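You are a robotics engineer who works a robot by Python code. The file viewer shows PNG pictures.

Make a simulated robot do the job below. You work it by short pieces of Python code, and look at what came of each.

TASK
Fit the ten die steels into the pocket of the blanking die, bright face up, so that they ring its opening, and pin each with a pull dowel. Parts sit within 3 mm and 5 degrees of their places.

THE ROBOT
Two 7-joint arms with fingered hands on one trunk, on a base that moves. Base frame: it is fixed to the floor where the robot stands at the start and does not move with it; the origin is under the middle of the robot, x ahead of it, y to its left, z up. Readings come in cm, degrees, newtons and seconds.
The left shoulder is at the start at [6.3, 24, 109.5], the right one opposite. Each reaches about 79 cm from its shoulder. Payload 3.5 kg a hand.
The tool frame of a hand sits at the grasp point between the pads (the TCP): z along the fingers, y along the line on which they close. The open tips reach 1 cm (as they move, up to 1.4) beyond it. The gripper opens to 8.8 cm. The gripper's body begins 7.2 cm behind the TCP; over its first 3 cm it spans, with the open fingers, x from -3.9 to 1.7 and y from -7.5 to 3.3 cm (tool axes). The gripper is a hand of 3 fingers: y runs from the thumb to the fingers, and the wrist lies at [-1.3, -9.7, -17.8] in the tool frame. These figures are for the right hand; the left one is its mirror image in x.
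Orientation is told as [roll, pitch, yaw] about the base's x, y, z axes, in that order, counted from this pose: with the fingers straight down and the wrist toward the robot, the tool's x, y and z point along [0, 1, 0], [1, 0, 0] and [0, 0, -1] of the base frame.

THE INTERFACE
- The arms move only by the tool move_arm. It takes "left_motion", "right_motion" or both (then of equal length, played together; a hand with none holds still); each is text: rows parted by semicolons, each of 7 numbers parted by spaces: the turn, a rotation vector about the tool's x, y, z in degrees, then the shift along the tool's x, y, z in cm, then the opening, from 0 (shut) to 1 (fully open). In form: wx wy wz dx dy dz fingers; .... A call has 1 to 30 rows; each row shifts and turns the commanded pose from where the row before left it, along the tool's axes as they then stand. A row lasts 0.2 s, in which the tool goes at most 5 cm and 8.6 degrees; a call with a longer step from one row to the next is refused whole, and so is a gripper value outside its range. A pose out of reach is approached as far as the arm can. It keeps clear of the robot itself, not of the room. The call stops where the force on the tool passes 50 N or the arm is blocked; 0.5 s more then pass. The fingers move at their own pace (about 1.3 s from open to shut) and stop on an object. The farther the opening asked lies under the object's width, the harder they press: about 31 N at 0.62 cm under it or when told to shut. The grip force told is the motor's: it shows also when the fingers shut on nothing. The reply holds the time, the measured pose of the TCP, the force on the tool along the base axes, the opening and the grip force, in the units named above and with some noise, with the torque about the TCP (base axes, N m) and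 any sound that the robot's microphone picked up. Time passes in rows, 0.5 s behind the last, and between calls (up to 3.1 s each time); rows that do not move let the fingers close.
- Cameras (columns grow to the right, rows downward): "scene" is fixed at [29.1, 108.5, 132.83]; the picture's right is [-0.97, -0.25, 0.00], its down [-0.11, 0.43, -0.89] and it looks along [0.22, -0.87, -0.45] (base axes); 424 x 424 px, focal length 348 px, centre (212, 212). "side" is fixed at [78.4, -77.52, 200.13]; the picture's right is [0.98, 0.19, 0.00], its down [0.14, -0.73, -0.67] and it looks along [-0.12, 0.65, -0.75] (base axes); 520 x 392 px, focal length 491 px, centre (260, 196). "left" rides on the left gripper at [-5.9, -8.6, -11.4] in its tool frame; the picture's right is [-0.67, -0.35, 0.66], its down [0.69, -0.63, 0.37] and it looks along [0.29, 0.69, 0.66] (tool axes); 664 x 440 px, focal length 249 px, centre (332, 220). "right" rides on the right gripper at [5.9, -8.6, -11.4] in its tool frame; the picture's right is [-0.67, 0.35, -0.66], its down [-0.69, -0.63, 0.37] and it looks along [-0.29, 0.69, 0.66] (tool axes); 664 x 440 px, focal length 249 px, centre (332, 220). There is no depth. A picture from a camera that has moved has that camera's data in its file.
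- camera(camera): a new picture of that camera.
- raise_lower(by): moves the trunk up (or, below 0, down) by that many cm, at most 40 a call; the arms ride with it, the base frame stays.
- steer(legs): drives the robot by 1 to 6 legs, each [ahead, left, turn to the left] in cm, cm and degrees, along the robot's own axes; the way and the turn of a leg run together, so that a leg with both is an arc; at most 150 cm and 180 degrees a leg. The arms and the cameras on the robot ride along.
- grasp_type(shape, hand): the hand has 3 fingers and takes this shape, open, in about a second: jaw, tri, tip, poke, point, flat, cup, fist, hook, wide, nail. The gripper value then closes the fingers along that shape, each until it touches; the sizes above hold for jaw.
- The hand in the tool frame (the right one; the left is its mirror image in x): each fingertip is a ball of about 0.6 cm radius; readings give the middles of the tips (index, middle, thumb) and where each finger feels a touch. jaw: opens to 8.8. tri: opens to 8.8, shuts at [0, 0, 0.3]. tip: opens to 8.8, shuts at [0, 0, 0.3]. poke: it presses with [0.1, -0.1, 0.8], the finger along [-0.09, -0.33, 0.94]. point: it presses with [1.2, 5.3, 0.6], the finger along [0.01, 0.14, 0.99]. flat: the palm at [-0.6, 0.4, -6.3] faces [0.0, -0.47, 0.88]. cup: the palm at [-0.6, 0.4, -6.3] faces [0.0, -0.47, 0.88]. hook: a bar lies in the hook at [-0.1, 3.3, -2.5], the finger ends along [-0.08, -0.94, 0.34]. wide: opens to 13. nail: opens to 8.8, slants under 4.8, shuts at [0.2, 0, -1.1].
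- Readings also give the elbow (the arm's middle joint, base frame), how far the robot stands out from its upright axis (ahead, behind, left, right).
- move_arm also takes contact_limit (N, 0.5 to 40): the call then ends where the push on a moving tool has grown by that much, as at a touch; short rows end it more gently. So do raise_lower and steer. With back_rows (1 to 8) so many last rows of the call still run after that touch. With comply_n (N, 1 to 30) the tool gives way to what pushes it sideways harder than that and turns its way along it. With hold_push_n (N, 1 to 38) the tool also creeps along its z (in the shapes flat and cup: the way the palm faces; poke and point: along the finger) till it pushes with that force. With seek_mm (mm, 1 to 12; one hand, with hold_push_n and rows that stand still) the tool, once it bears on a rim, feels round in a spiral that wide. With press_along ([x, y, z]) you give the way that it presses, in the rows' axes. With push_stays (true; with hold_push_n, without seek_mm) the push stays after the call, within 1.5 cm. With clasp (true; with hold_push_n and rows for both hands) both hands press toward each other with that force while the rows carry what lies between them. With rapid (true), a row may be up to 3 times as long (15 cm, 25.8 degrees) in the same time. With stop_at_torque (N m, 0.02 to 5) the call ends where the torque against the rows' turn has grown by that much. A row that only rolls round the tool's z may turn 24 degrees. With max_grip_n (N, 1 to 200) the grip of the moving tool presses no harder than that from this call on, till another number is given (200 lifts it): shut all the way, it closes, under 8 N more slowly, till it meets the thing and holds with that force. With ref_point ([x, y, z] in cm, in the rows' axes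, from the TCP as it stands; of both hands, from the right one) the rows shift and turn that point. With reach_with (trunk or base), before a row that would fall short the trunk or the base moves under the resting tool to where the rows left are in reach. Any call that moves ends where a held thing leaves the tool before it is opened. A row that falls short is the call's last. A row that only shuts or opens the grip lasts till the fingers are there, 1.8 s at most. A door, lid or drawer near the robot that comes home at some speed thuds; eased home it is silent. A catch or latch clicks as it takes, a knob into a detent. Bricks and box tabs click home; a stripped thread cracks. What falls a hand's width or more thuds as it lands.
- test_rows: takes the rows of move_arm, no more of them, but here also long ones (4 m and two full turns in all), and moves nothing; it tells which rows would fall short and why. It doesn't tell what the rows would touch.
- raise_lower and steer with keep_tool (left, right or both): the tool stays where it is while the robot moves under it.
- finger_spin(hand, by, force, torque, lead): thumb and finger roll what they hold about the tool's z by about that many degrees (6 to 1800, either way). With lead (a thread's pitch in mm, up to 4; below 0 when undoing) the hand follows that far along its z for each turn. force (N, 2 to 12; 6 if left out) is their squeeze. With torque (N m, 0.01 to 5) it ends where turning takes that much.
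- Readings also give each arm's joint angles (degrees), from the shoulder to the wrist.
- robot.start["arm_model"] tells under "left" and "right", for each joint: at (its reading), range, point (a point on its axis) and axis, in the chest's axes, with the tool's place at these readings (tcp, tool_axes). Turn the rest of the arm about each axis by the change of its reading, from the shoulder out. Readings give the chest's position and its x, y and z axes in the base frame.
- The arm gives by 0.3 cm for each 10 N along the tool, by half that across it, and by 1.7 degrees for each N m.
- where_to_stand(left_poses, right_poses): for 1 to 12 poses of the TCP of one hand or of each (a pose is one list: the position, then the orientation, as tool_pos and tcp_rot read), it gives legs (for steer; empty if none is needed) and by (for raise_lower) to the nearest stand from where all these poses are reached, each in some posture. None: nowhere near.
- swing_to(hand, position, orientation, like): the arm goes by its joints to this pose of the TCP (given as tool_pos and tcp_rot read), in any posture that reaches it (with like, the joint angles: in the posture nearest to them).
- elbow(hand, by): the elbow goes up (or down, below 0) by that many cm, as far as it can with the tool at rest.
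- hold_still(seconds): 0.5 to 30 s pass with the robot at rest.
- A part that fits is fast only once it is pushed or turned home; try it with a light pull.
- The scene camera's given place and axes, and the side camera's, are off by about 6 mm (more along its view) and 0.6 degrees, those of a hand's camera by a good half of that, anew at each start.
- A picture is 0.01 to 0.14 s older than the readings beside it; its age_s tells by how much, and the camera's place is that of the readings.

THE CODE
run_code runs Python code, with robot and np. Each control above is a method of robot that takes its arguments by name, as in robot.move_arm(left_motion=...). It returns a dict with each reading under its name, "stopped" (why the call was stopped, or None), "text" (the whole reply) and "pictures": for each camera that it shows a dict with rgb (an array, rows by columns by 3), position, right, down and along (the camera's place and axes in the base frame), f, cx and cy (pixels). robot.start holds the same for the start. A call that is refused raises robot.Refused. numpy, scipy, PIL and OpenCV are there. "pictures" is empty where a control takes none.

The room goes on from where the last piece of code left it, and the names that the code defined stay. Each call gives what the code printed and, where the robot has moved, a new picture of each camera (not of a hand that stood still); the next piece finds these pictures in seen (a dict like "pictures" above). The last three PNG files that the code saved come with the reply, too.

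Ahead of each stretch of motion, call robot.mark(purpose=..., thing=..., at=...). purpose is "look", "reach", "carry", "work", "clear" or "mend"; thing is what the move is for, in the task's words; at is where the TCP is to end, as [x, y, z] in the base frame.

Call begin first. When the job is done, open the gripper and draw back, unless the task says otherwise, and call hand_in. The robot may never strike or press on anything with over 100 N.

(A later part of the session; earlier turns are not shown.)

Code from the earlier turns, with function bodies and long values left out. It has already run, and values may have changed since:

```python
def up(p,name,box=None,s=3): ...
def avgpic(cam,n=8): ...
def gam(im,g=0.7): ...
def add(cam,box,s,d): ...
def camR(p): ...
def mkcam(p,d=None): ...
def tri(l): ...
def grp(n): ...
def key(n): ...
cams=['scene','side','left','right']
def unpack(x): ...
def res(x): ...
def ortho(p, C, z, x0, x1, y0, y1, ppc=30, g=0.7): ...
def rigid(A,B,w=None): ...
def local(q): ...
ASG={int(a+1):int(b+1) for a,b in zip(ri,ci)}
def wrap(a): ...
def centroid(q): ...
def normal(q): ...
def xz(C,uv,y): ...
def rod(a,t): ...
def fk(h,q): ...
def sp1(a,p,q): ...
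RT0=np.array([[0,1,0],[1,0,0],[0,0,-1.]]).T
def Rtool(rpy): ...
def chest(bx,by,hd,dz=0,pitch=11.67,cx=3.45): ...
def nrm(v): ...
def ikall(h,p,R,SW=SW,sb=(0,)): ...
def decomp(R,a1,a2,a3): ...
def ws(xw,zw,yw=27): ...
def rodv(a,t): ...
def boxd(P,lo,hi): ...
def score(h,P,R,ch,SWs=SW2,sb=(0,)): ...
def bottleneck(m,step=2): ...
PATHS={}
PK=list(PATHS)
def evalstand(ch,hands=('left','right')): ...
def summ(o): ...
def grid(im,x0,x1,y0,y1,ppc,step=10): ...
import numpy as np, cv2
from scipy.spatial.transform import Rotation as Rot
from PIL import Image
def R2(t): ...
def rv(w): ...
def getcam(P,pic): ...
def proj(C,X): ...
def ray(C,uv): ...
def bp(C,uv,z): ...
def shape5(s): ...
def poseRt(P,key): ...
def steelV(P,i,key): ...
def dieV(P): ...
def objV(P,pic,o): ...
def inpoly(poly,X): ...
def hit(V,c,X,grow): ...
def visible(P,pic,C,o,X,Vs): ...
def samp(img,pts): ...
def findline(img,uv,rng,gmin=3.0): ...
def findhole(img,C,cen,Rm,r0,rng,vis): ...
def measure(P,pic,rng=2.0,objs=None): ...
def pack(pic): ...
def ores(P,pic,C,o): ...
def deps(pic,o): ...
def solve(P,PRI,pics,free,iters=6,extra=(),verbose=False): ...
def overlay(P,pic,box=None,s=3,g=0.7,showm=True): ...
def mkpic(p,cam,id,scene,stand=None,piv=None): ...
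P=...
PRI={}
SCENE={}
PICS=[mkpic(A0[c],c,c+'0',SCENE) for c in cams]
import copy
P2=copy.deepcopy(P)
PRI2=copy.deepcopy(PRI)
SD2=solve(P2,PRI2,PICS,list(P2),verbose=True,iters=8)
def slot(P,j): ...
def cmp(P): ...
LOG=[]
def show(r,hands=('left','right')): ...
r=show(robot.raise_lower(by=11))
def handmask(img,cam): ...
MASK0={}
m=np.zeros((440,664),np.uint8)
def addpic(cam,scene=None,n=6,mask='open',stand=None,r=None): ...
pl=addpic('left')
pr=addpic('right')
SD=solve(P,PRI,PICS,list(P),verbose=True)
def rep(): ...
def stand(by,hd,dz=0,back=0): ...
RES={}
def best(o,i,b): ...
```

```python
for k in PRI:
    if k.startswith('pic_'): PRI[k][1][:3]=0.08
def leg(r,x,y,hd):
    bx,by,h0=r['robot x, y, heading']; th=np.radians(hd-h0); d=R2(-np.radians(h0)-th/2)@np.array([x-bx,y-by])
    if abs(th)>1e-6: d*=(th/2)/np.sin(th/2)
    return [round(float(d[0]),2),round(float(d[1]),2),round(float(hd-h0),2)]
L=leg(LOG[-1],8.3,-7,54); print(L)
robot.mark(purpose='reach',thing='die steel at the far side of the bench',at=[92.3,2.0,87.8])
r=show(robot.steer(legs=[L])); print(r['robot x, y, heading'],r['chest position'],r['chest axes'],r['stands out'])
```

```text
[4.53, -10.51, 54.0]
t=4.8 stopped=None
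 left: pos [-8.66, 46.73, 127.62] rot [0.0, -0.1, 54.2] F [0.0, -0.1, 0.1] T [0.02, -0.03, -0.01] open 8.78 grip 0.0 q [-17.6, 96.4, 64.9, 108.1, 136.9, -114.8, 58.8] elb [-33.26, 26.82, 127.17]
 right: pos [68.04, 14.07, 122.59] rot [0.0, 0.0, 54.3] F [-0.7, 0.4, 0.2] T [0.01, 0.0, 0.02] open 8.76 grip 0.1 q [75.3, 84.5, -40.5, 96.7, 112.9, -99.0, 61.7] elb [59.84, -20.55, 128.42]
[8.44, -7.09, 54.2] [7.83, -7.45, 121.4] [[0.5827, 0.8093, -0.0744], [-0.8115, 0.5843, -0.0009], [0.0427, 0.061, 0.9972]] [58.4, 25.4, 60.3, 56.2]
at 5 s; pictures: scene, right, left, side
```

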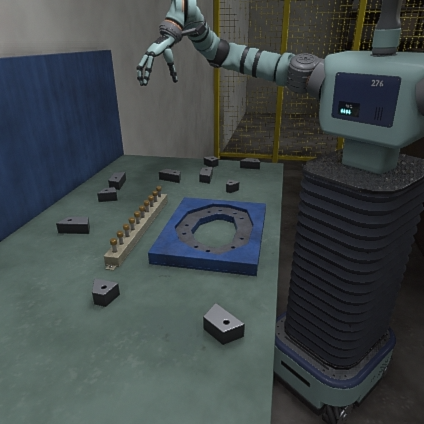

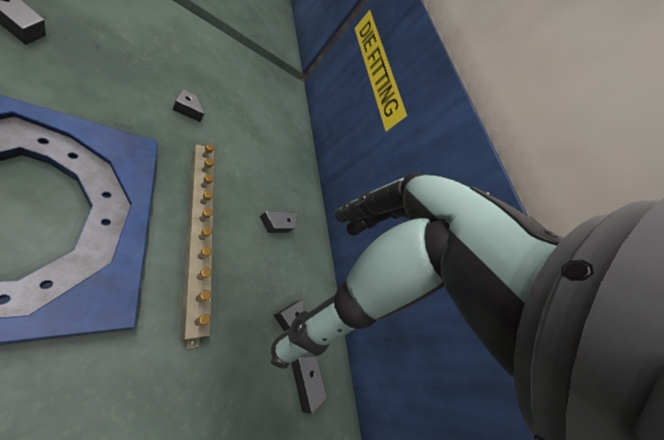

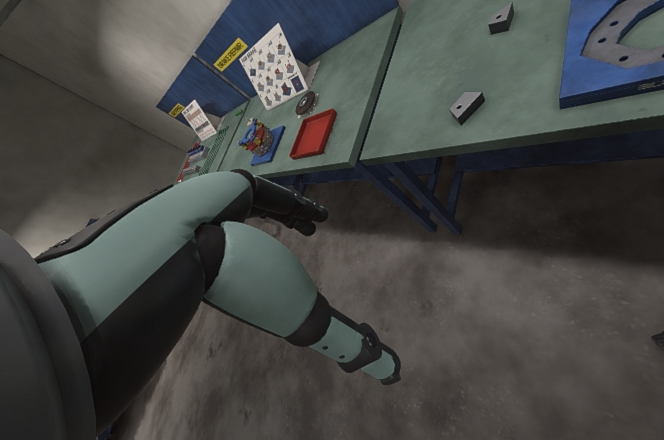

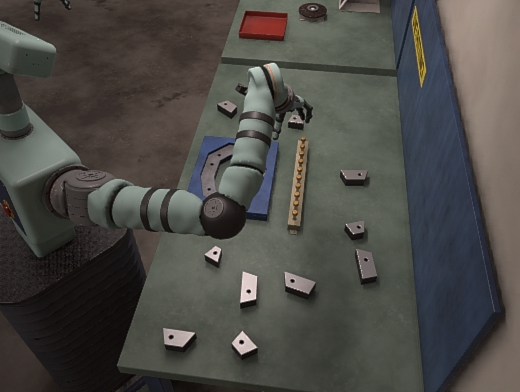

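```python
P['stC']=np.zeros(3); PRI['stC']=(np.zeros(3),np.array([.3,.3,np.radians(.3)]))
STAND='stC'
pl=addpic('left',stand=STAND); pr=addpic('right',stand=STAND)
for rng in (4,1.5):
    for pic in (pl,pr): measure(P,pic,rng)
    SD=solve(P,PRI,PICS,list(P),verbose=True)
rep(); print(P['stC'],SD['stC'])
Image.fromarray(overlay(P,pr,(0,0,400,440),3)).save('a.png')
def chnow(r=None):
    r=r or LOG[-1]; U,_,V=np.linalg.svd(np.array(r['chest axes']).T); return np.array(r['chest position']),U@V
def dp(h,Pp,yw,b,ch=None,SWs=np.radians(np.arange(0,151,5.)),step=2,pr=True):
    m,Q,E=score(h,np.array(Pp,float),np.array([Rtool([0,0,y]) for y in yw]),ch or chnow(),SWs)
    m=m[b];Q=Q[b];E=E[b]; n=len(Pp); cost=np.exp(-np.clip(m,-40,60)/8); V=cost[0].copy(); bk=[]
    D=np.abs(np.arange(len(SWs))[:,None]-np.arange(len(SWs))[None]); T=np.where(D<=step,0.002*D**2,1e9)
    for k in range(1,n):
        J=np.nan_to_num(np.abs(Q[k][:,None]-Q[k-1][None]).max(-1),nan=0)
        X=V[None]+T+np.where(J>120,1e4,0); bk.append(X.argmin(1)); V=X.min(1)+cost[k]
    s=[V.argmin()]
    for b_ in bk[::-1]: s.append(b_[s[-1]])
    s=s[::-1]
    if pr:
        for k in range(n):
            ok=np.degrees(SWs[m[k]>5]); print(np.round(Pp[k]),round(yw[k]),'sw',round(np.degrees(SWs[s[k]])),'m',round(m[k,s[k]]),np.round(Q[k,s[k]]),'elb',np.round(E[k,s[k]]),(round(ok.min()),round(ok.max())) if len(ok) else None)
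    return Q[np.arange(n),s],m[np.arange(n),s]
def seg(a,b,n):
    s=np.linspace(0,1,n)[:,None]; return np.array(a)+(np.array(b)-np.array(a))*s
W=np.vstack([[92.3,2,97,13],[92.3,2,87.8,13],seg([92.3,2,96,13],[40.7,31.5,96,0],7),[40.7,31.5,89.8,0],seg([40.7,31.5,96,0],[75,-7.3,96,78],7),[75,-7.3,87.8,78],seg([75,-7.3,96,78],[42,23.3,96,200],8),[42,23.3,89.8,200]])
Qs,ms=dp('right',W[:,:3],W[:,3],1)
```

```text
left cam in tool [ -5.99  -8.53 -11.43] [-0.669 -0.348  0.656  0.686 -0.628  0.367  0.285  0.696  0.66 ]
right cam in tool [  6.03  -8.49 -11.42] [-0.67   0.348 -0.656 -0.685 -0.63   0.366 -0.286  0.695  0.66 ]
n 1050 med 0.4 >3: 0.024 step 0.0041
n 1050 med 0.39 >3: 0.015 step 0.0141
[85.04 87.14 88.26  3.02]
scene [ 0.27 -0.29 -0.34] [-0.11 -0.16  0.28] [0.27 0.24 0.32]
side [-0.17 -0.41  0.25] [-0.03 -0.14 -0.02] [0.27 0.22 0.39]
left [ 0.03 -0.15  1.12] [ 0.06  0.48 -0.09] [0.18 0.17 0.22]
right [-0.03  0.05 -0.13] [0.56 0.15 0.18] [0.18 0.17 0.23]
pic_left0 [ 0.01 -0.04 -0.09] [-0.06 -0.01 -0.09]
pic_right0 [0.12 0.06 0.  ] [ 0.05 -0.05  0.03]
pic_left4 [-0.04  0.06  0.05] [ 0.01 -0.1  -0.04]
pic_right5 [-0.06 -0.09  0.16] [ 0.04 -0.01 -0.01]
pic_left6 [0.02 0.02 0.01] [-0.14  0.08  0.11]
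pic_right7 [-0.02 -0.01 -0.06] [-0.01 -0.06  0.01]
[-0.05946263  0.10160863 -0.00134749] [0.15393433 0.16572395 0.00117625]
[92.  2. 97.] 13 sw 0 m 9 [ 49.  39.  35.  50. 155.  85. 160.] elb [ 56. -10. 108.] (0, 150)
[92.  2. 88.] 13 sw 0 m 2 [ 47.  37.  36.  37. 162.  65. 168.] elb [ 56. -10. 107.] (65, 150)
[92.  2. 96.] 13 sw 0 m 8 [ 48.  39.  35.  49. 156.  83. 161.] elb [ 56. -10. 108.] (0, 150)
[84.  7. 96.] 11 sw 0 m 10 [ 41.  25.  32.  77. 141. 102. 162.] elb [ 51.  -8. 102.] (0, 140)
[75. 12. 96.] 9 sw 0 m 7 [ 38.  15.  24.  92. 126. 115. 165.] elb [46. -6. 99.] (0, 140)
[66. 17. 96.] 6 sw 0 m 4 [ 36.   6.  14.  99. 111. 126. 168.] elb [42. -4. 97.] (40, 145)
[58. 22. 96.] 4 sw 5 m 0 [ 37.   1.  -1. 100.  97. 140. 172.] elb [39. -2. 97.] (45, 150)
[49. 27. 96.] 2 sw 15 m 1 [ 42.   0. -17.  95.  81. 162. 171.] elb [39.  0. 99.] (70, 150)
[41. 32. 96.] 0 sw 20 m -99 [ 50.  -7. -26.  82.  nan  nan  nan] elb [ 36.   5. 102.] (75, 150)
[41. 32. 90.] 0 sw 20 m 14 [  45.   -6.  -29.   77.   96.  150. -156.] elb [ 35.   3. 100.] (0, 150)
[41. 32. 96.] 0 sw 20 m -99 [ 50.  -7. -26.  82.  nan  nan  nan] elb [ 36.   5. 102.] (75, 150)
[46. 25. 96.] 13 sw 15 m 3 [ 36.   1. -20. 105.  84. 161. 165.] elb [38. -2. 97.] (65, 150)
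[52. 19. 96.] 26 sw 25 m 3 [ 29.  18. -16. 119. 115. 148. 168.] elb [44. -9. 96.] (50, 150)
[58. 12. 96.] 39 sw 20 m -1 [ 19.  21.   2. 125. 141. 131. 157.] elb [ 44. -15.  95.] (115, 135)
[64.  6. 96.] 52 sw 10 m -3 [ 16.  18.  25. 122. 157. 128. 129.] elb [ 43. -17.  94.] (70, 125)
[69. -1. 96.] 65 sw 0 m 1 [ 20.  19.  44. 111. 161. 137.  94.] elb [ 45. -16.  95.] (35, 75)
[75. -7. 96.] 78 sw 0 m -2 [ 23.  31.  53.  92. 166. 144.  69.] elb [ 50. -19.  99.] (25, 120)
[75. -7. 88.] 78 sw 0 m -12 [ 19.  25.  53.  85. 176. 125.  73.] elb [ 47. -19.  96.] (25, 145)
[75. -7. 96.] 78 sw 0 m -2 [ 23.  31.  53.  92. 166. 144.  69.] elb [ 50. -19.  99.] (25, 120)
[70. -3. 96.] 95 sw 0 m 0 [ 24.  27.  48.  96. 153. 164.  46.] elb [ 49. -17.  98.] (25, 125)
[66.  1. 96.] 113 sw 10 m -2 [ 22.  29.  35.  99. 166. 163.  46.] elb [ 49. -17.  98.] (30, 130)
[61.  6. 96.] 130 sw 15 m -6 [ 25.  29.  25.  99. 165. 170.  36.] elb [ 49. -16.  98.] (30, 130)
[56. 10. 96.] 148 sw 20 m -13 [ 29.  28.  13.  98. 163. 177.  25.] elb [ 50. -13.  99.] (35, 135)
[51. 15. 96.] 165 sw 25 m -99 [36. 27.  0. 94. nan nan nan] elb [ 50. -10. 100.] (35, 145)
[47. 19. 96.] 183 sw 35 m -6 [  45.   27.  -15.   87. -170.  160.   28.] elb [ 51.  -5. 103.] (40, 150)
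[42. 23. 96.] 200 sw 45 m 5 [  56.   23.  -30.   76. -159.  153.   24.] elb [ 50.   0. 107.] (45, 150)
[42. 23. 90.] 200 sw 55 m 24 [  55.   26.  -41.   71. -140.  131.   33.] elb [ 51.  -1. 106.] (45, 150)
at 5 s; pictures: a.png
```

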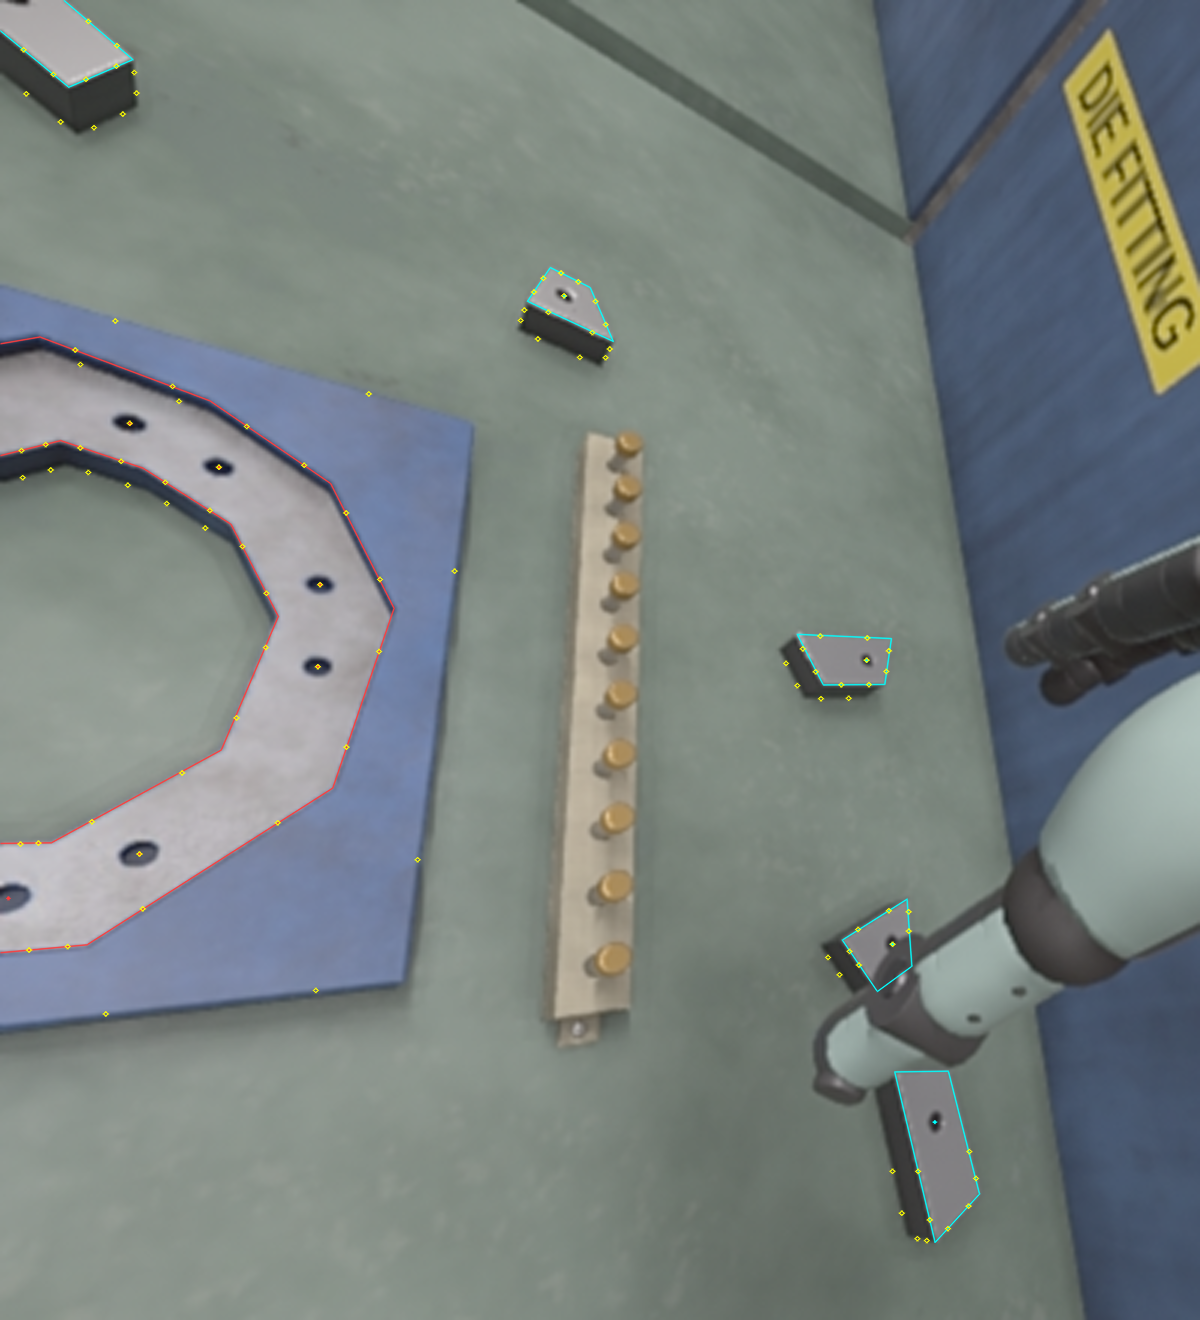

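```python
def dp(h,Pp,yw,b,ch=None,SWs=np.radians(np.arange(0,151,5.)),step=2,pr=True,q0=None):
    m,Q,E=score(h,np.array(Pp,float),np.array([Rtool([0,0,y]) for y in yw]),ch or chnow(),SWs)
    m=m[b];Q=Q[b];E=E[b]; n=len(Pp); cost=np.where(m<-50,1e7,np.exp(-np.clip(m,-40,60)/8))+np.maximum(np.degrees(SWs)-90,0)[None]**2*1e-4; V=cost[0].copy(); bk=[]
    if q0 is not None: V=V+np.nan_to_num(np.abs(Q[0]-q0).max(-1),nan=999)**2*0.02
    D=np.abs(np.arange(len(SWs))[:,None]-np.arange(len(SWs))[None]); T=np.where(D<=step,0.004*D**2,1e9)
    for k in range(1,n):
        J=np.nan_to_num(np.abs(Q[k][:,None]-Q[k-1][None]).max(-1),nan=0)
        X=V[None]+T+np.where(J>120,1e4,0); bk.append(X.argmin(1)); V=X.min(1)+cost[k]
    s=[V.argmin()]
    for b_ in bk[::-1]: s.append(b_[s[-1]])
    s=s[::-1]; mm=m[np.arange(n),s]
    if V.min()>1e4: mm=np.minimum(mm,-50)
    if pr:
        for k in range(n):
            ok=np.degrees(SWs[m[k]>5]); print(np.round(Pp[k]),round(yw[k]),'sw',round(np.degrees(SWs[s[k]])),'m',round(m[k,s[k]]),np.round(Q[k,s[k]]),'elb',np.round(E[k,s[k]]),(round(ok.min()),round(ok.max())) if len(ok) else None)
    return Q[np.arange(n),s],mm,np.degrees(SWs[s])
def options(h,ids,ch,thr=3):
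    for k in PK:
        if k[0] not in ids: continue
        Pp=PATHS[k][0]; yw=np.r_[k[1],k[1]+k[2]*np.linspace(0,1,11),k[1]+k[2]]
        for b in (0,1):
            Q,m,sw=dp(h,Pp,yw,b,ch,pr=False)
            if m.min()>thr: print(h,k,'b',b,'m',round(m.min()),'sw',sw[[0,6,-1]],np.round(Q[0]),np.round(Q[-1]))
options('right',(5,6,7,8,9,10),chnow())
```

```text
right (5, 13, -13) b 0 m 7 sw [60. 45. 15.] [ 45.  54. -21.  36.  58. -57.  42.] [  44.   -9.  -26.   77.   32. -146.  141.]
right (5, 13, -13) b 1 m 19 sw [105. 125. 120.] [  57.   64.  -72.   37. -113.   42. -153.] [  95.   17. -106.   78. -140.  103.  -72.]
right (6, 78, 121) b 0 m 20 sw [70. 60. 55.] [ -5.  64.   9.  84. 107. -67. -24.] [  55.   26.  -41.   71.  136. -130.  -51.]
right (6, 78, 121) b 1 m 45 sw [90. 90. 90.] [ -6.  77.  -6.  84. -88.  51. 122.] [ 72.  37. -75.  71. -95. 100.  47.]
right (6, -102, 121) b 1 m 18 sw [110. 120. 130.] [  59.   73.  -80.   67. -135.  121.  -58.] [ 102.   30. -117.  109. -146.   89.  -60.]
right (7, -172, 169) b 1 m 22 sw [ 95. 110. 120.] [  13.   80.  -28.   89. -108.  115.   12.] [  90.   36. -106.   77. -142.   92.  -80.]
right (7, -172, -191) b 0 m 5 sw [90. 65. 55.] [  10.   77.  -22.   89.  147. -120.  -88.] [  54.   25.  -43.   77.   62. -132.  144.]
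right (8, -112, 26) b 0 m 9 sw [105. 110. 100.] [  61.   72.  -84.  113.  135. -112. -104.] [  78.   37.  -86.   76.  146. -135. -114.]
right (8, -112, 26) b 1 m 24 sw [ 95. 100. 105.] [  49.   70.  -67.  113. -130.  126.   -4.] [  81.   37.  -91.   76. -128.  130.  -32.]
right (10, 51, 11) b 0 m 11 sw [60. 70. 70.] [-40.  34.  46. 111.  94. -74. -11.] [ 64.  27. -57.  66.  57. -71.  66.]
at 5 s; pictures: none, as the robot has not moved
```

```python
def simswing(h,q1,r=None,n=11):
    r=r or LOG[-1]; cp,cR=chnow(r); q0=np.array(r[h+'_joint angles'])
    for s in np.linspace(0,1,n):
        p,R,pts,_=fk(h,q0+(q1-q0)*s); print(round(s,1),'tcp',np.round(cp+cR@p),'wr',np.round(cp+cR@pts[5]),'elb',np.round(cp+cR@pts[3]),'z',np.round((cR@R)[:,2],2))
W=np.vstack([[90,2,96,13],[92.3,2,93,13],[92.3,2,87.8,13],seg([92.3,2,96,13],[40.7,31.5,96,0],7),[40.7,31.5,89.8,0],seg([40.7,31.5,96,0],[75,-7.3,96,-102],7),[75,-7.3,87.8,-102],seg([75,-7.3,96,-102],[42,23.3,96,20],8),[42,23.3,89.8,20]])
Qs,ms,sw=dp('right',W[:,:3],W[:,3],1)
simswing('right',Qs[0])
```

```text
[90.  2. 96.] 13 sw 105 m 29 [  61.   79.  -73.   61. -123.   53. -143.] elb [ 60. -20. 122.] (0, 145)
[92.  2. 93.] 13 sw 105 m 21 [  61.   72.  -73.   47. -116.   48. -151.] elb [ 60. -17. 119.] (0, 150)
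[92.  2. 88.] 13 sw 105 m 19 [  57.   64.  -72.   37. -113.   42. -153.] elb [ 60. -15. 115.] (65, 150)
[92.  2. 96.] 13 sw 105 m 20 [  64.   75.  -75.   50. -116.   51. -152.] elb [ 61. -18. 121.] (0, 150)
[84.  7. 96.] 11 sw 110 m 30 [  71.   80.  -85.   78. -134.   60. -122.] elb [ 60. -19. 124.] (0, 140)
[75. 12. 96.] 9 sw 115 m 21 [  84.   77.  -99.   93. -143.   71. -103.] elb [ 60. -16. 126.] (0, 140)
[66. 17. 96.] 6 sw 120 m 19 [  94.   67. -109.  101. -145.   81.  -89.] elb [ 59. -10. 128.] (40, 145)
[58. 22. 96.] 4 sw 120 m 19 [  97.   54. -107.  102. -145.   93.  -81.] elb [ 57.  -4. 128.] (45, 150)
[49. 27. 96.] 2 sw 120 m 22 [  99.   38. -105.   96. -142.  102.  -77.] elb [ 53.   3. 128.] (70, 150)
[41. 32. 96.] 0 sw 120 m 25 [ 102.   22. -102.   84. -139.  109.  -76.] elb [ 46.   9. 126.] (75, 150)
[41. 32. 90.] 0 sw 120 m 24 [  96.   17. -106.   78. -140.  103.  -72.] elb [ 45.  10. 122.] (0, 150)
[41. 32. 96.] 0 sw 120 m 25 [ 102.   22. -102.   84. -139.  109.  -76.] elb [ 46.   9. 126.] (75, 150)
[46. 25. 96.] -17 sw 120 m 27 [ 100.   33. -104.   93. -137.  114.  -66.] elb [ 51.   5. 127.] (105, 150)
[52. 19. 96.] -34 sw 120 m 30 [  99.   45. -106.   99. -134.  116.  -58.] elb [ 55.   1. 128.] (105, 150)
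[58. 12. 96.] -51 sw 115 m 27 [  92.   58. -101.  101. -137.  122.  -56.] elb [ 58.  -6. 127.] (105, 150)
[64.  6. 96.] -68 sw 115 m 30 [  88.   69. -101.   98. -134.  122.  -54.] elb [ 60. -12. 127.] (100, 145)
[69. -1. 96.] -85 sw 115 m 33 [  83.   77.  -99.   90. -131.  123.  -55.] elb [ 60. -16. 126.] (100, 140)
[75. -7. 96.] -102 sw 110 m 27 [  69.   81.  -84.   75. -137.  131.  -64.] elb [ 60. -20. 124.] (100, 140)
[75. -7. 88.] -102 sw 110 m 29 [  59.   73.  -80.   67. -135.  121.  -58.] elb [ 60. -18. 119.] (95, 150)
[75. -7. 96.] -102 sw 110 m 27 [  69.   81.  -84.   75. -137.  131.  -64.] elb [ 60. -20. 124.] (100, 140)
[70. -3. 96.] -85 sw 115 m 32 [  81.   80.  -98.   91. -132.  122.  -57.] elb [ 60. -18. 126.] (100, 140)
[66.  1. 96.] -67 sw 115 m 28 [  86.   76. -101.  103. -136.  120.  -56.] elb [ 60. -16. 127.] (100, 140)
[61.  6. 96.] -50 sw 120 m 29 [  96.   69. -110.  110. -135.  113.  -53.] elb [ 59. -11. 129.] (105, 145)
[56. 10. 96.] -32 sw 120 m 25 [  98.   61. -110.  115. -139.  112.  -56.] elb [ 58.  -7. 129.] (105, 145)
[51. 15. 96.] -15 sw 125 m 25 [ 104.   52. -114.  117. -139.  104.  -57.] elb [ 56.  -2. 131.] (110, 150)
[47. 19. 96.] 3 sw 125 m 22 [ 105.   44. -112.  117. -142.  102.  -62.] elb [ 54.   1. 131.] (110, 150)
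[42. 23. 96.] 20 sw 130 m 23 [ 110.   36. -114.  114. -141.   91.  -66.] elb [ 50.   4. 132.] (70, 150)
[42. 23. 90.] 20 sw 130 m 17 [ 102.   31. -117.  109. -147.   89.  -61.] elb [ 50.   6. 127.] (35, 150)
0.0 tcp [ 68.  14. 123.] wr [ 63.   5. 140.] elb [ 60. -21. 128.] z [ 0.  0. -1.]
0.1 tcp [ 76.  15. 123.] wr [ 66.   6. 138.] elb [ 60. -20. 128.] z [ 0.39  0.   -0.92]
0.2 tcp [ 83.  15. 125.] wr [ 68.   6. 135.] elb [ 60. -20. 127.] z [ 0.76 -0.05 -0.65]
0.3 tcp [ 88.  15. 129.] wr [ 70.   6. 133.] elb [ 60. -20. 126.] z [ 0.98 -0.07 -0.2 ]
0.4 tcp [ 90.  16. 131.] wr [ 72.   6. 130.] elb [ 60. -20. 126.] z [0.96 0.05 0.29]
0.5 tcp [ 89.  18. 132.] wr [ 74.   5. 127.] elb [ 60. -20. 125.] z [0.7  0.33 0.63]
0.6 tcp [ 87.  21. 129.] wr [ 76.   4. 124.] elb [ 60. -20. 124.] z [0.33 0.69 0.64]
0.7 tcp [ 85.  22. 121.] wr [ 77.   3. 121.] elb [ 60. -20. 124.] z [0.   0.96 0.28]
0.8 tcp [ 85.  20. 111.] wr [ 79.   2. 119.] elb [ 60. -20. 123.] z [-0.16  0.94 -0.29]
0.9 tcp [ 87.  13. 102.] wr [ 80.   0. 116.] elb [ 60. -20. 122.] z [-0.14  0.58 -0.8 ]
1.0 tcp [90.  2. 96.] wr [ 81.  -1. 114.] elb [ 60. -20. 122.] z [ 0.  0. -1.]
at 5 s; pictures: none, as the robot has not moved
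```

```python
def steelW(i,key=None):
    V=steelV(P,i,key or SCENE[i]); c,_=centroid(V[:4,:2]); return V,c,np.degrees(P[key or SCENE[i]][2])+90
V,c,nr=steelW(5); print(c,nr)
tgt=[round(c[0]-0.5,2),round(c[1],2),96.0]; yaw=round(wrap(nr+180),1)
robot.mark(purpose='reach',thing='die steel',at=[c[0],c[1],87.8])
try:
    r=show(robot.swing_to(hand='right',position=tgt,orientation=[0,0,yaw],like=[63,77,-75,52,-117,51,-150]),('right',))
except robot.Refused as e: print('refused',e)
```

```text
[92.23977802  2.28885275] -166.46731493053665
t=9.4 stopped=None
 right: pos [91.8, 2.27, 96.05] rot [0.0, 0.1, 13.4] F [0.3, -0.3, 0.1] T [0.01, -0.01, -0.04] open 8.79 grip 0.1 q [64.0, 76.6, -75.6, 54.3, -117.2, 51.4, -148.9] elb [60.62, -18.52, 121.5]
at 9 s; pictures: scene, right, side
```

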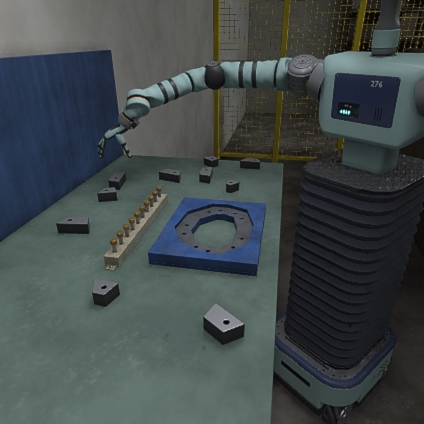

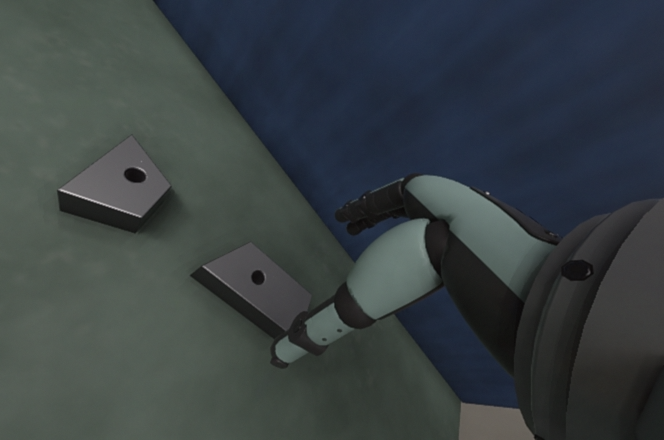

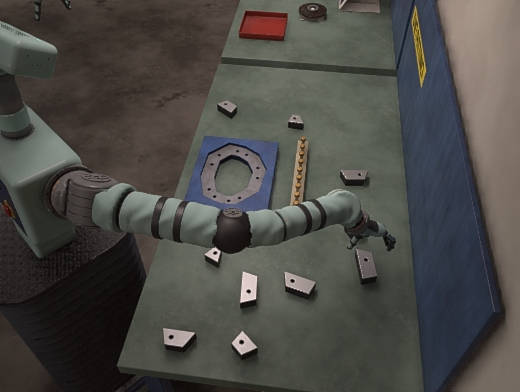

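```python
pr=addpic('right',stand=STAND)
for rng in (6,2):
    measure(P,pr,rng); SD=solve(P,PRI,PICS,list(P),verbose=True)
rep(); print(P['stC'],SD['stC'])
im=overlay(P,pr,(30,110,430,400),3)
def toolcam(h,P):
    sg=-1 if h=='left' else 1
    R=np.array([[-0.670,0.3485*sg,-0.6555*sg],[-0.6855*sg,-0.630,0.3655],[-0.286*sg,0.694,0.661]]).T; U,_,V_=np.linalg.svd(R); R=U@V_
    return getcam(P,dict(R0=R,c0=np.array([5.93*sg,-8.57,-11.4]),cam=h,id='x',f=249.4,cx=332,cy=220))
Ct=toolcam('right',P); th=np.linspace(0,6.3,40)
for t_ in LOG[-1]['right_fingertips']:
    d=nrm(np.array(t_)-Ct['c']); a=nrm(np.cross(d,[0,0,1])); b=np.cross(d,a)
    uv=(proj(Ct,np.array(t_)+0.6*(np.cos(th)[:,None]*a+np.sin(th)[:,None]*b))-[30,110])*3
    cv2.polylines(im,[uv.round().astype(np.int32)],True,(0,255,0),1)
Image.fromarray(im).save('a.png')
print(steelW(5)[1:],np.round(P['sh5'],2),np.round(P['sh4'],2))
CMD={'right':(np.array(tgt),Rtool([0,0,yaw]))}
def rows_to(h,poses,start=None):
    p,R=start or CMD[h]; out=[]
    for p2,R2_,o in poses:
        w=Rot.from_matrix(R.T@R2_).as_rotvec(degrees=True); d=R.T@(np.array(p2)-p)
        out.append(' '.join(f'{v:.4f}' for v in [*w,*d,o])); p,R=np.array(p2,float),R2_
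    return '; '.join(out)
def test(h,W):
    r=robot.test_rows(**{h+'_motion':rows_to(h,[(w[:3],Rtool([0,0,w[3]]),1) for w in W])}); print(r['text'])
test('right',[[92.3,2.3,87.8,13.5]])
test('right',[[92.3,2.3,87.8,13.5],[92.3,2.3,96,13.5],[40.7,31.5,96,0],[40.7,31.5,89.8,0]])
test('right',[[92.3,2.3,87.8,13.5],[92.3,2.3,96,13.5],[40.7,31.5,96,0],[40.7,31.5,89.8,0],[40.7,31.5,96,0],[75,-7.3,96,-102],[75,-7.3,87.8,-102],[75,-7.3,96,-102],[42,23.3,96,20],[42,23.3,89.8,20]])
```

```text
right cam in tool [  6.06  -8.67 -11.23] [-0.668  0.348 -0.657 -0.686 -0.63   0.364 -0.287  0.694  0.66 ]
n 1082 med 0.39 >3: 0.019 step 0.0022
n 1082 med 0.4 >3: 0.018 step 0.0018
[85.05 87.14 88.26  3.02]
scene [ 0.25 -0.29 -0.34] [-0.11 -0.16  0.28] [0.26 0.21 0.26]
side [-0.18 -0.42  0.31] [-0.03 -0.14 -0.03] [0.19 0.19 0.22]
left [ 0.01 -0.14  1.14] [ 0.06  0.48 -0.09] [0.17 0.15 0.2 ]
right [-0.05  0.03 -0.13] [0.59 0.15 0.18] [0.14 0.11 0.17]
pic_right0 [ 0.12  0.06 -0.  ] [ 0.05 -0.04  0.02]
pic_left4 [-0.05  0.05  0.05] [ 0.02 -0.1  -0.04]
pic_right5 [-0.06 -0.09  0.16] [ 0.03  0.01 -0.02]
pic_left6 [0.02 0.02 0.01] [-0.14  0.08  0.1 ]
pic_right7 [-0.03 -0.02 -0.07] [-0.02 -0.05 -0.02]
pic_right8 [0.   0.   0.01] [ 0.02 -0.05  0.05]
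[-0.02245002  0.09590401 -0.00111777] [0.10727061 0.11049966 0.00108765]
(array([92.2415234 ,  2.32512072]), np.float64(-166.56099034353218)) [-5.97  3.92  2.31 -5.25  2.05 -2.04] [-3.37  2.64  0.74 -2.46  2.03 -2.05]
every row is in reach
right fingertips at the last pose, as now bent (base frame): [[97.0, 3.9, 87.6], [97.4, 2.6, 87.5], [87.4, 1.1, 87.7]]
every row is in reach
right fingertips at the last pose, as now bent (base frame): [[45.6, 32.0, 89.6], [45.7, 30.6, 89.5], [35.7, 31.5, 89.7]]
every row is in reach
right fingertips at the last pose, as now bent (base frame): [[46.4, 25.4, 89.6], [47.0, 24.2, 89.5], [37.3, 21.6, 89.7]]
at 9 s; pictures: scene, side, a.png
```

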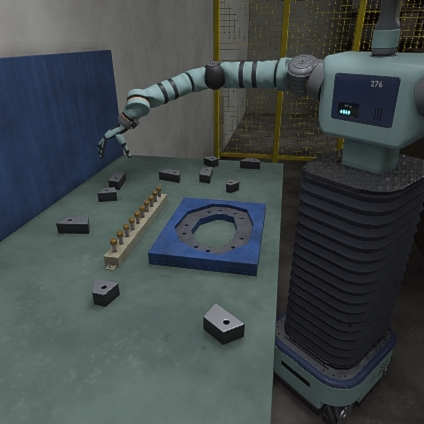

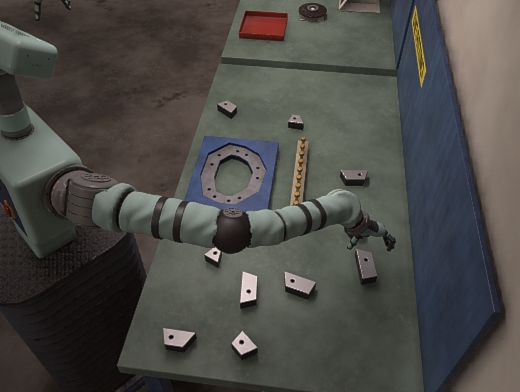

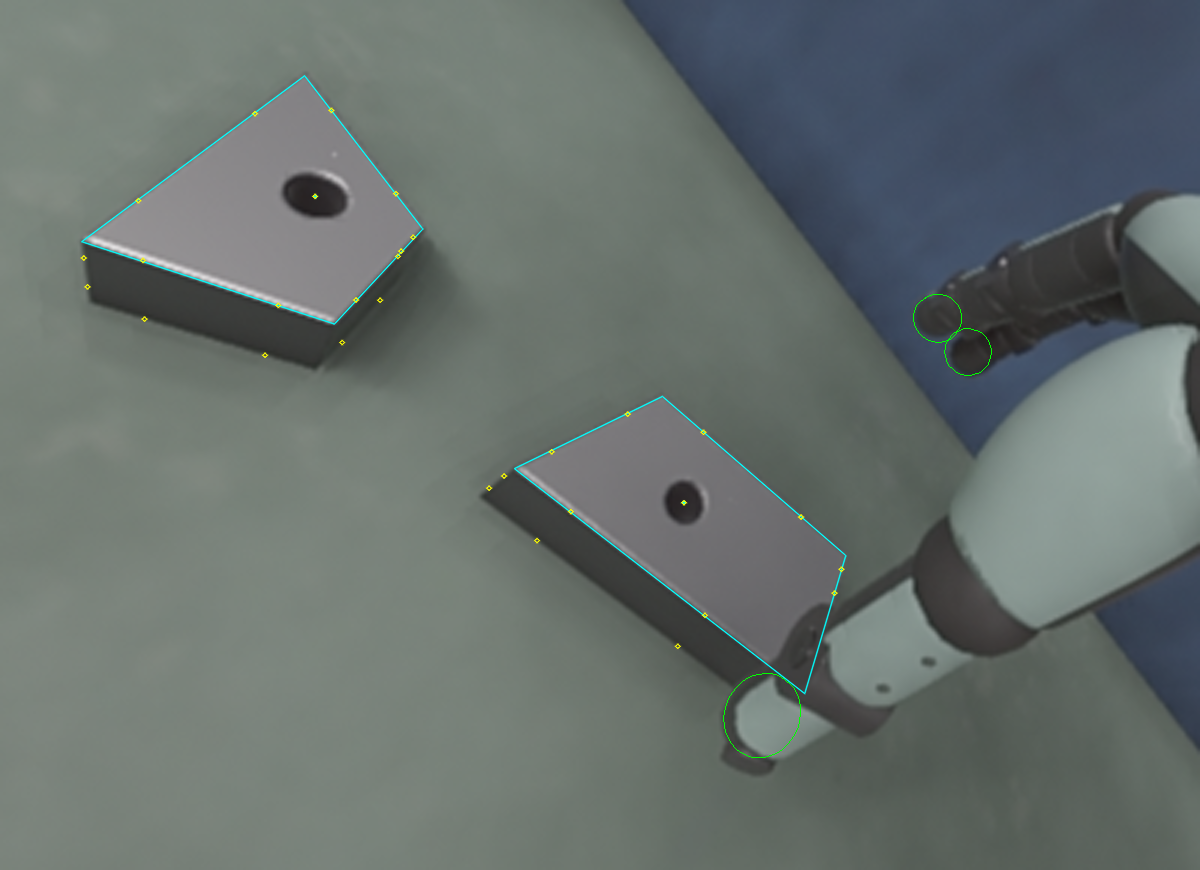

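```python
def prof(n,ramp=3):
    k=np.arange(n)+.5; v=np.minimum(1,np.minimum(k,n-k)/ramp); v=np.sin(v*np.pi/2); return np.cumsum(v)/v.sum()
def nrows(d,ang,vmax=4.6,wmax=8.3,ramp=3):
    for n in range(1,200):
        m=np.diff(np.r_[0,prof(n,ramp)]).max()
        if m*d<=vmax and m*abs(ang)<=wmax: return n
def rpy(R): return Rot.from_matrix(R@RT0.T).as_euler('xyz',degrees=True)
OPEN={'right':1.0,'left':1.0}
def run(h,poses,quiet=False,**kw):
    r=None
    chunks=[poses] if len(poses)<=30 else [poses[:len(poses)//2],poses[len(poses)//2:]]
    for ch in chunks:
        r=robot.move_arm(**{h+'_motion':rows_to(h,ch)},**kw)
        OPEN[h]=ch[-1][2]
        if r['stopped'] or any('short' in k for k in r) or kw.get('hold_push_n') or kw.get('comply_n'):
            CMD[h]=(np.array(r[h+'_tool_pos']),Rtool(r[h+'_tcp_rot'])); show(r,(h,)); return r
        CMD[h]=(np.array(ch[-1][0],float),ch[-1][1]); show(r,(h,))
    return r
def line(h,p1,R1=None,o=None,vmax=4.6,ramp=2,start=None,n=None):
    p0,R0=start or CMD[h]; R1=R0 if R1 is None else R1; o=OPEN[h] if o is None else o; p1=np.array(p1,float)
    w=Rot.from_matrix(R0.T@R1).as_rotvec(); n=n or nrows(np.linalg.norm(p1-p0),np.degrees(np.linalg.norm(w)),vmax,ramp=ramp)
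    return [(p0+(p1-p0)*s,R0@rv(w*s),o) for s in prof(n,ramp)]
V,c,nr=steelW(5); yaw=wrap(nr+180); Rg=Rtool([0,0,yaw])
pg=np.r_[c,87.9]+Rg@[0.1,0.05,0]
robot.mark(purpose='reach',thing='die steel',at=pg.tolist())
r=run('right',line('right',pg,Rg,0.68,vmax=1.8)); print(pg,yaw,r['right_fingertips'])
```

```text
t=10.9 stopped=None
 right: pos [92.24, 2.59, 87.93] rot [0.1, 0.2, 13.5] F [0.1, -0.4, -0.2] T [-0.02, 0.03, 0.0] open 6.15 grip 0.1 q [57.9, 65.3, -74.0, 39.3, -112.8, 42.2, -151.7] elb [60.2, -15.1, 115.8]
 {"right joints allow a turn about the tool's z of": [30.0, -10.0]}
[92.26691328  2.43400302 87.9       ] 13.439009656467817 [[0.53, 3.58, 0.47], [-0.94, 3.61, 0.3], [0.04, -3.59, 0.25]]
at 11 s; pictures: scene, right, side
```

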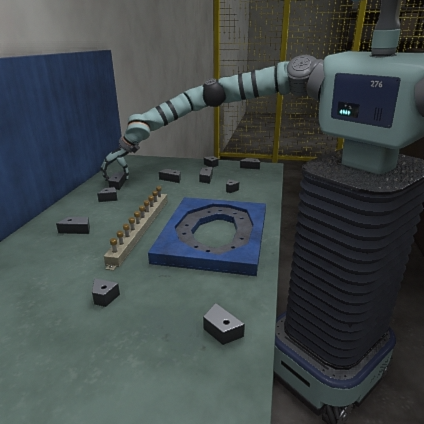

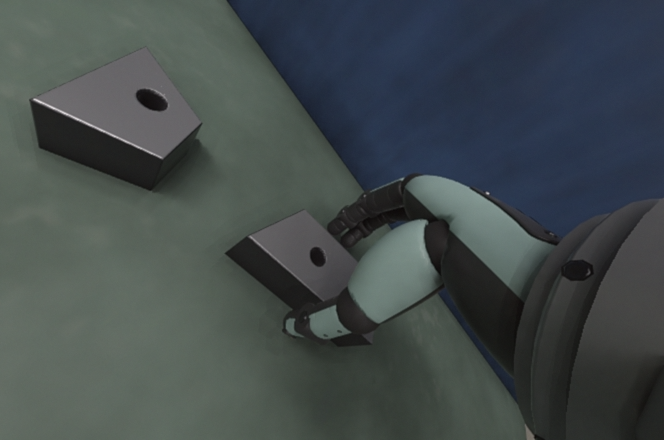

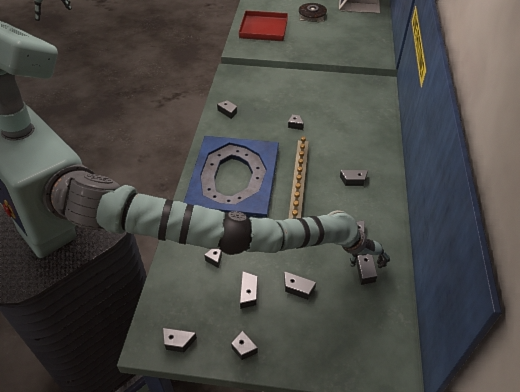

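```python
m=np.zeros((440,664),np.uint8); cv2.fillPoly(m,[np.array([(664,195),(560,230),(480,185),(415,168),(360,190),(322,222),(322,245),(345,256),(345,280),(325,295),(290,302),(274,322),(285,345),(330,346),(385,332),(445,296),(510,372),(525,440),(664,440)])],1)
MASKG={'right':m>0,'left':(m>0)[:,::-1].copy()}
pr=addpic('right',stand=STAND,mask=MASKG['right'])
for rng in (6,2):
    measure(P,pr,rng); SD=solve(P,PRI,PICS,list(P),verbose=True)
rep()
def intool(pic,X,h=None):
    C=getcam(P,pic); Ct=toolcam(pic['cam'],P); return ((np.array(X)-C['c'])@C['R'])@Ct['R'].T+Ct['c']
V,c,nr=steelW(5); print(np.round(intool(pr,np.vstack([V[:4],V[8],np.r_[c,V[0,2]]])),2))
Image.fromarray(overlay(P,pr,(10,30,430,380),3)).save('a.png')
```

```text
right cam in tool [  5.99  -8.61 -11.18] [-0.669  0.348 -0.657 -0.686 -0.63   0.365 -0.287  0.695  0.66 ]
n 1114 med 0.4 >3: 0.017 step 0.0016
n 1116 med 0.4 >3: 0.017 step 0.0016
[85.01 87.11 88.22  3.02]
scene [ 0.22 -0.24 -0.44] [-0.11 -0.16  0.28] [0.26 0.2  0.24]
side [-0.16 -0.43  0.24] [-0.03 -0.13 -0.02] [0.18 0.19 0.2 ]
left [-0.03 -0.1   1.15] [ 0.07  0.47 -0.08] [0.16 0.15 0.2 ]
right [-0.06  0.02 -0.13] [0.6  0.16 0.2 ] [0.14 0.1  0.16]
pic_left4 [-0.05  0.05  0.06] [ 0.01 -0.1  -0.03]
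pic_right5 [-0.06 -0.09  0.15] [ 0.02  0.02 -0.02]
pic_left6 [0.02 0.02 0.01] [-0.13  0.08  0.1 ]
pic_right7 [-0.03 -0.02 -0.07] [-0.05 -0.04 -0.03]
pic_right8 [ 0.01 -0.02 -0.01] [ 0.01 -0.04  0.04]
pic_right9 [0.   0.02 0.03] [ 0.07 -0.06  0.03]
[[-5.11 -1.95 -0.27]
 [ 4.79 -1.94 -0.27]
 [ 3.15  2.15 -0.27]
 [-4.4   2.14 -0.28]
 [ 0.86  0.11 -0.27]
 [-0.38  0.01 -0.27]]
at 11 s; pictures: a.png
```

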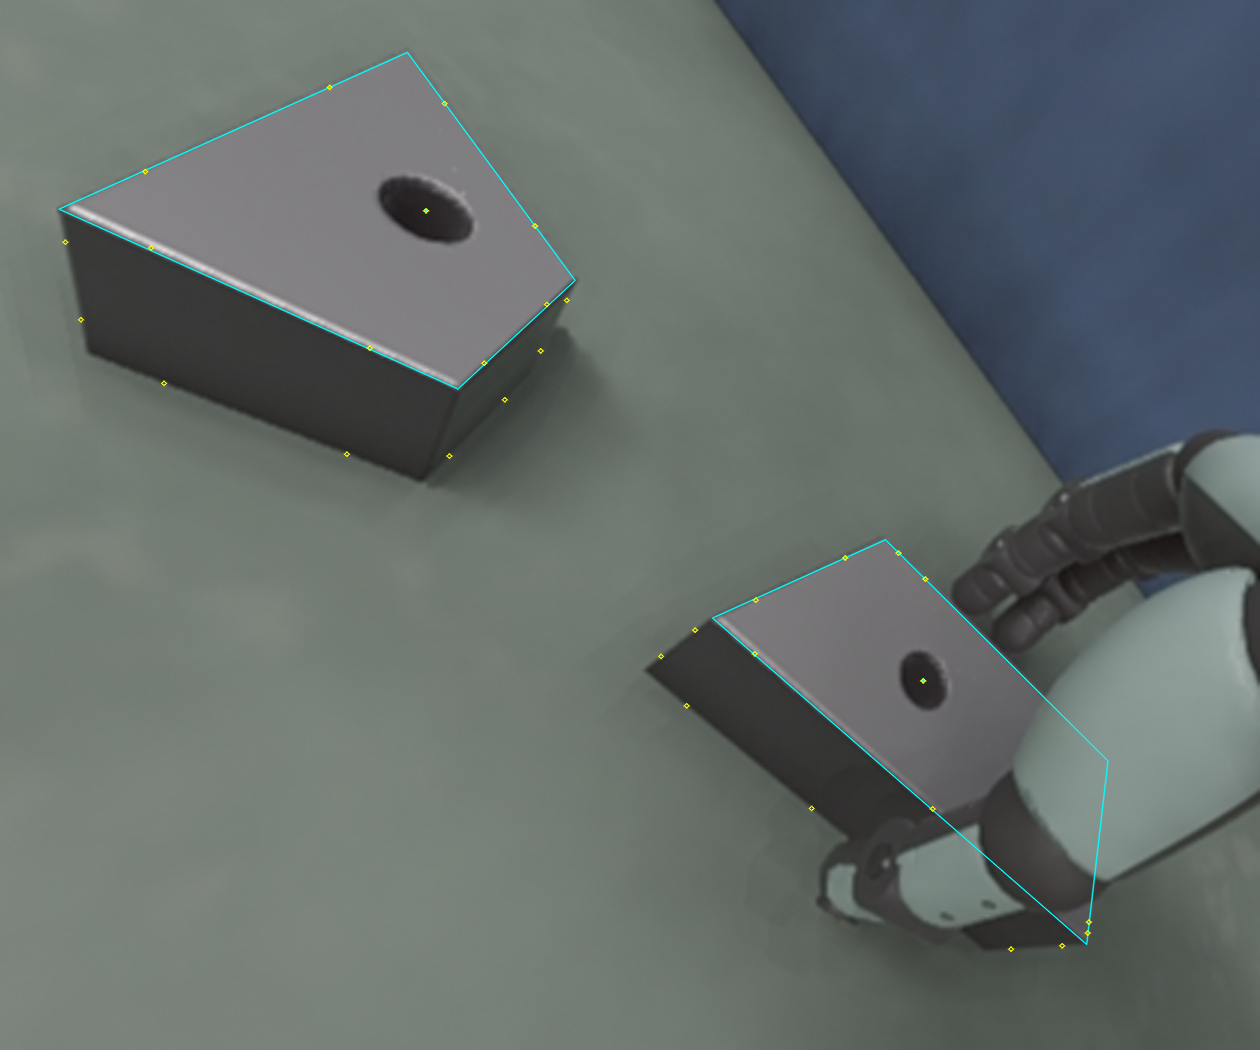

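```python
p,R=CMD['right']; pg=p+R@[-0.25,0.12,0.2]
robot.mark(purpose='reach',thing='die steel',at=pg.tolist())
r=run('right',[(pg,R,0.62),(pg,R,0.33),(pg,R,0.33),(pg,R,0.33)]); print(r['text'])
```

```text
t=13.0 stopped=None
 right: pos [92.48, 2.27, 87.63] rot [0.0, 0.1, 13.5] F [1.3, -0.2, 0.1] T [0.0, -0.01, 0.02] open 3.19 grip 11.7 q [57.6, 64.8, -73.7, 38.0, -112.0, 41.7, -152.8] elb [59.89, -14.76, 115.57]
 {'left_mean force': [0.11, 0.02, 0.18], 'right_mean force': [0.56, 0.69, -0.22], 'right_touch': [[0.45, 1.97, 0.35], [-0.88, 2.02, 0.3], [0.02, -2.11, 0.2]], "right joints allow a turn about the tool's z of": [30.0, -10.0]}
time: 13.0
left_tool_pos: [-8.29, 46.71, 127.73]
left_tcp_rot: [0.0, 0.1, 54.2]
left_ft_force: [-0.8, -0.3, -0.1]
left_mean force: [0.11, 0.02, 0.18]
left_wrist_torque: [-0.02, -0.02, 0.0]
left_opening: 8.78
left_grip_force: 0.0
left_shape: jaw
left_fingertips: [[-0.41, 4.93, 0.12], [0.89, 5.05, 0.26], [0.03, -4.97, 0.08]]
left_joint angles: [-17.6, 96.5, 65.3, 107.9, 137.2, -115.2, 59.0]
left_elbow: [-33.19, 26.89, 126.71]
right_tool_pos: [92.48, 2.27, 87.63]
right_tcp_rot: [0.0, 0.1, 13.5]
right_ft_force: [1.3, -0.2, 0.1]
right_mean force: [0.56, 0.69, -0.22]
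right_wrist_torque: [0.0, -0.01, 0.02]
right_opening: 3.19
right_grip_force: 11.7
right_shape: jaw
right_fingertips: [[0.43, 2.32, 0.29], [-0.93, 2.39, 0.28], [-0.05, -2.57, 0.13]]
right_touch: [[0.45, 1.97, 0.35], [-0.88, 2.02, 0.3], [0.02, -2.11, 0.2]]
right_joint angles: [57.6, 64.8, -73.7, 38.0, -112.0, 41.7, -152.8]
right_elbow: [59.89, -14.76, 115.57]
right joints allow a turn about the tool's z of: [30.0, -10.0]
trunk travel left (down, up): [-29.0, 16.4]
robot x, y, heading: [8.43, -7.09, 54.2]
stands out: [61.1, 25.4, 60.1, 67.6]
chest position: [8.03, -7.33, 121.28]
chest axes: [[0.5831, 0.8088, -0.0767], [-0.8112, 0.5848, 0.0002], [0.0451, 0.0621, 0.9971]]
at 13 s; pictures: scene, right, side
```

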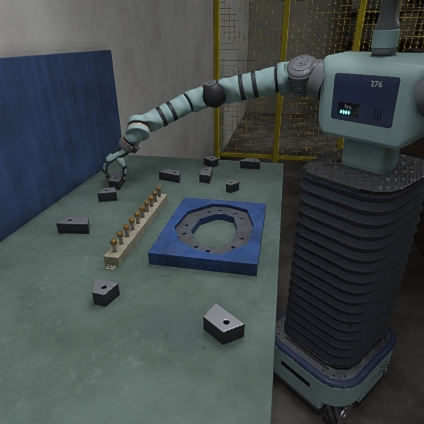

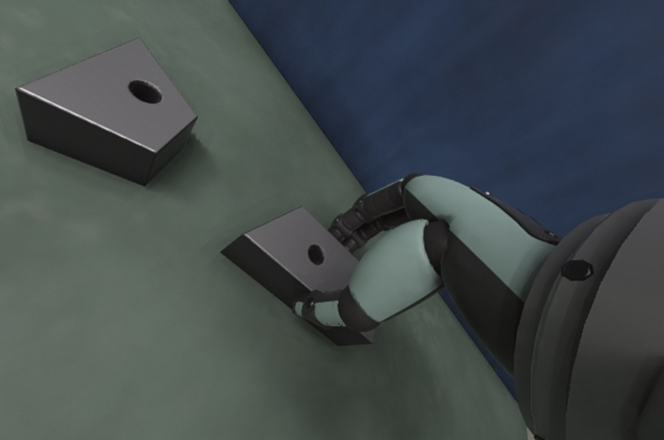

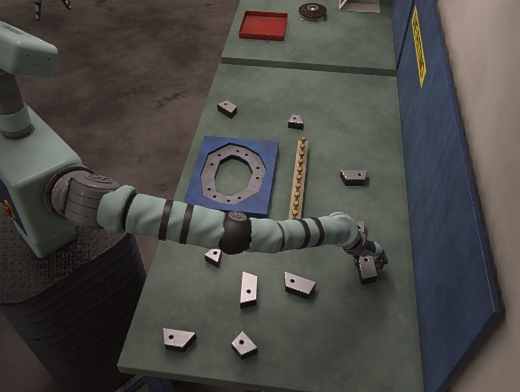

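```python
p,R=CMD['right']
robot.mark(purpose='carry',thing='die steel',at=[40.7,31.5,89.7])
r=run('right',[(p,R,0.0),(p,R,0.0)]+line('right',p+[-0.5,0.3,5.5],R,0.0,vmax=1.4,ramp=3)); print(r['right_fingertips'])
```

```text
t=15.5 stopped=None
 right: pos [92.09, 2.5, 93.24] rot [0.0, 0.1, 13.5] F [-0.2, 0.4, -8.0] T [-0.04, -0.02, 0.01] open 2.7 grip 30.9 q [62.1, 73.7, -75.9, 51.1, -116.7, 48.3, -147.9] elb [60.63, -17.63, 119.82]
 {'right_touch': [[0.71, 1.92, 0.27], [-0.91, 1.92, 0.3], [0.1, -2.22, 0.3]], "right joints allow a turn about the tool's z of": [50.0, -10.0]}
[[0.73, 2.15, 0.25], [-0.88, 2.13, 0.23], [0.02, -2.56, 0.23]]
at 16 s; pictures: scene, right, side
```

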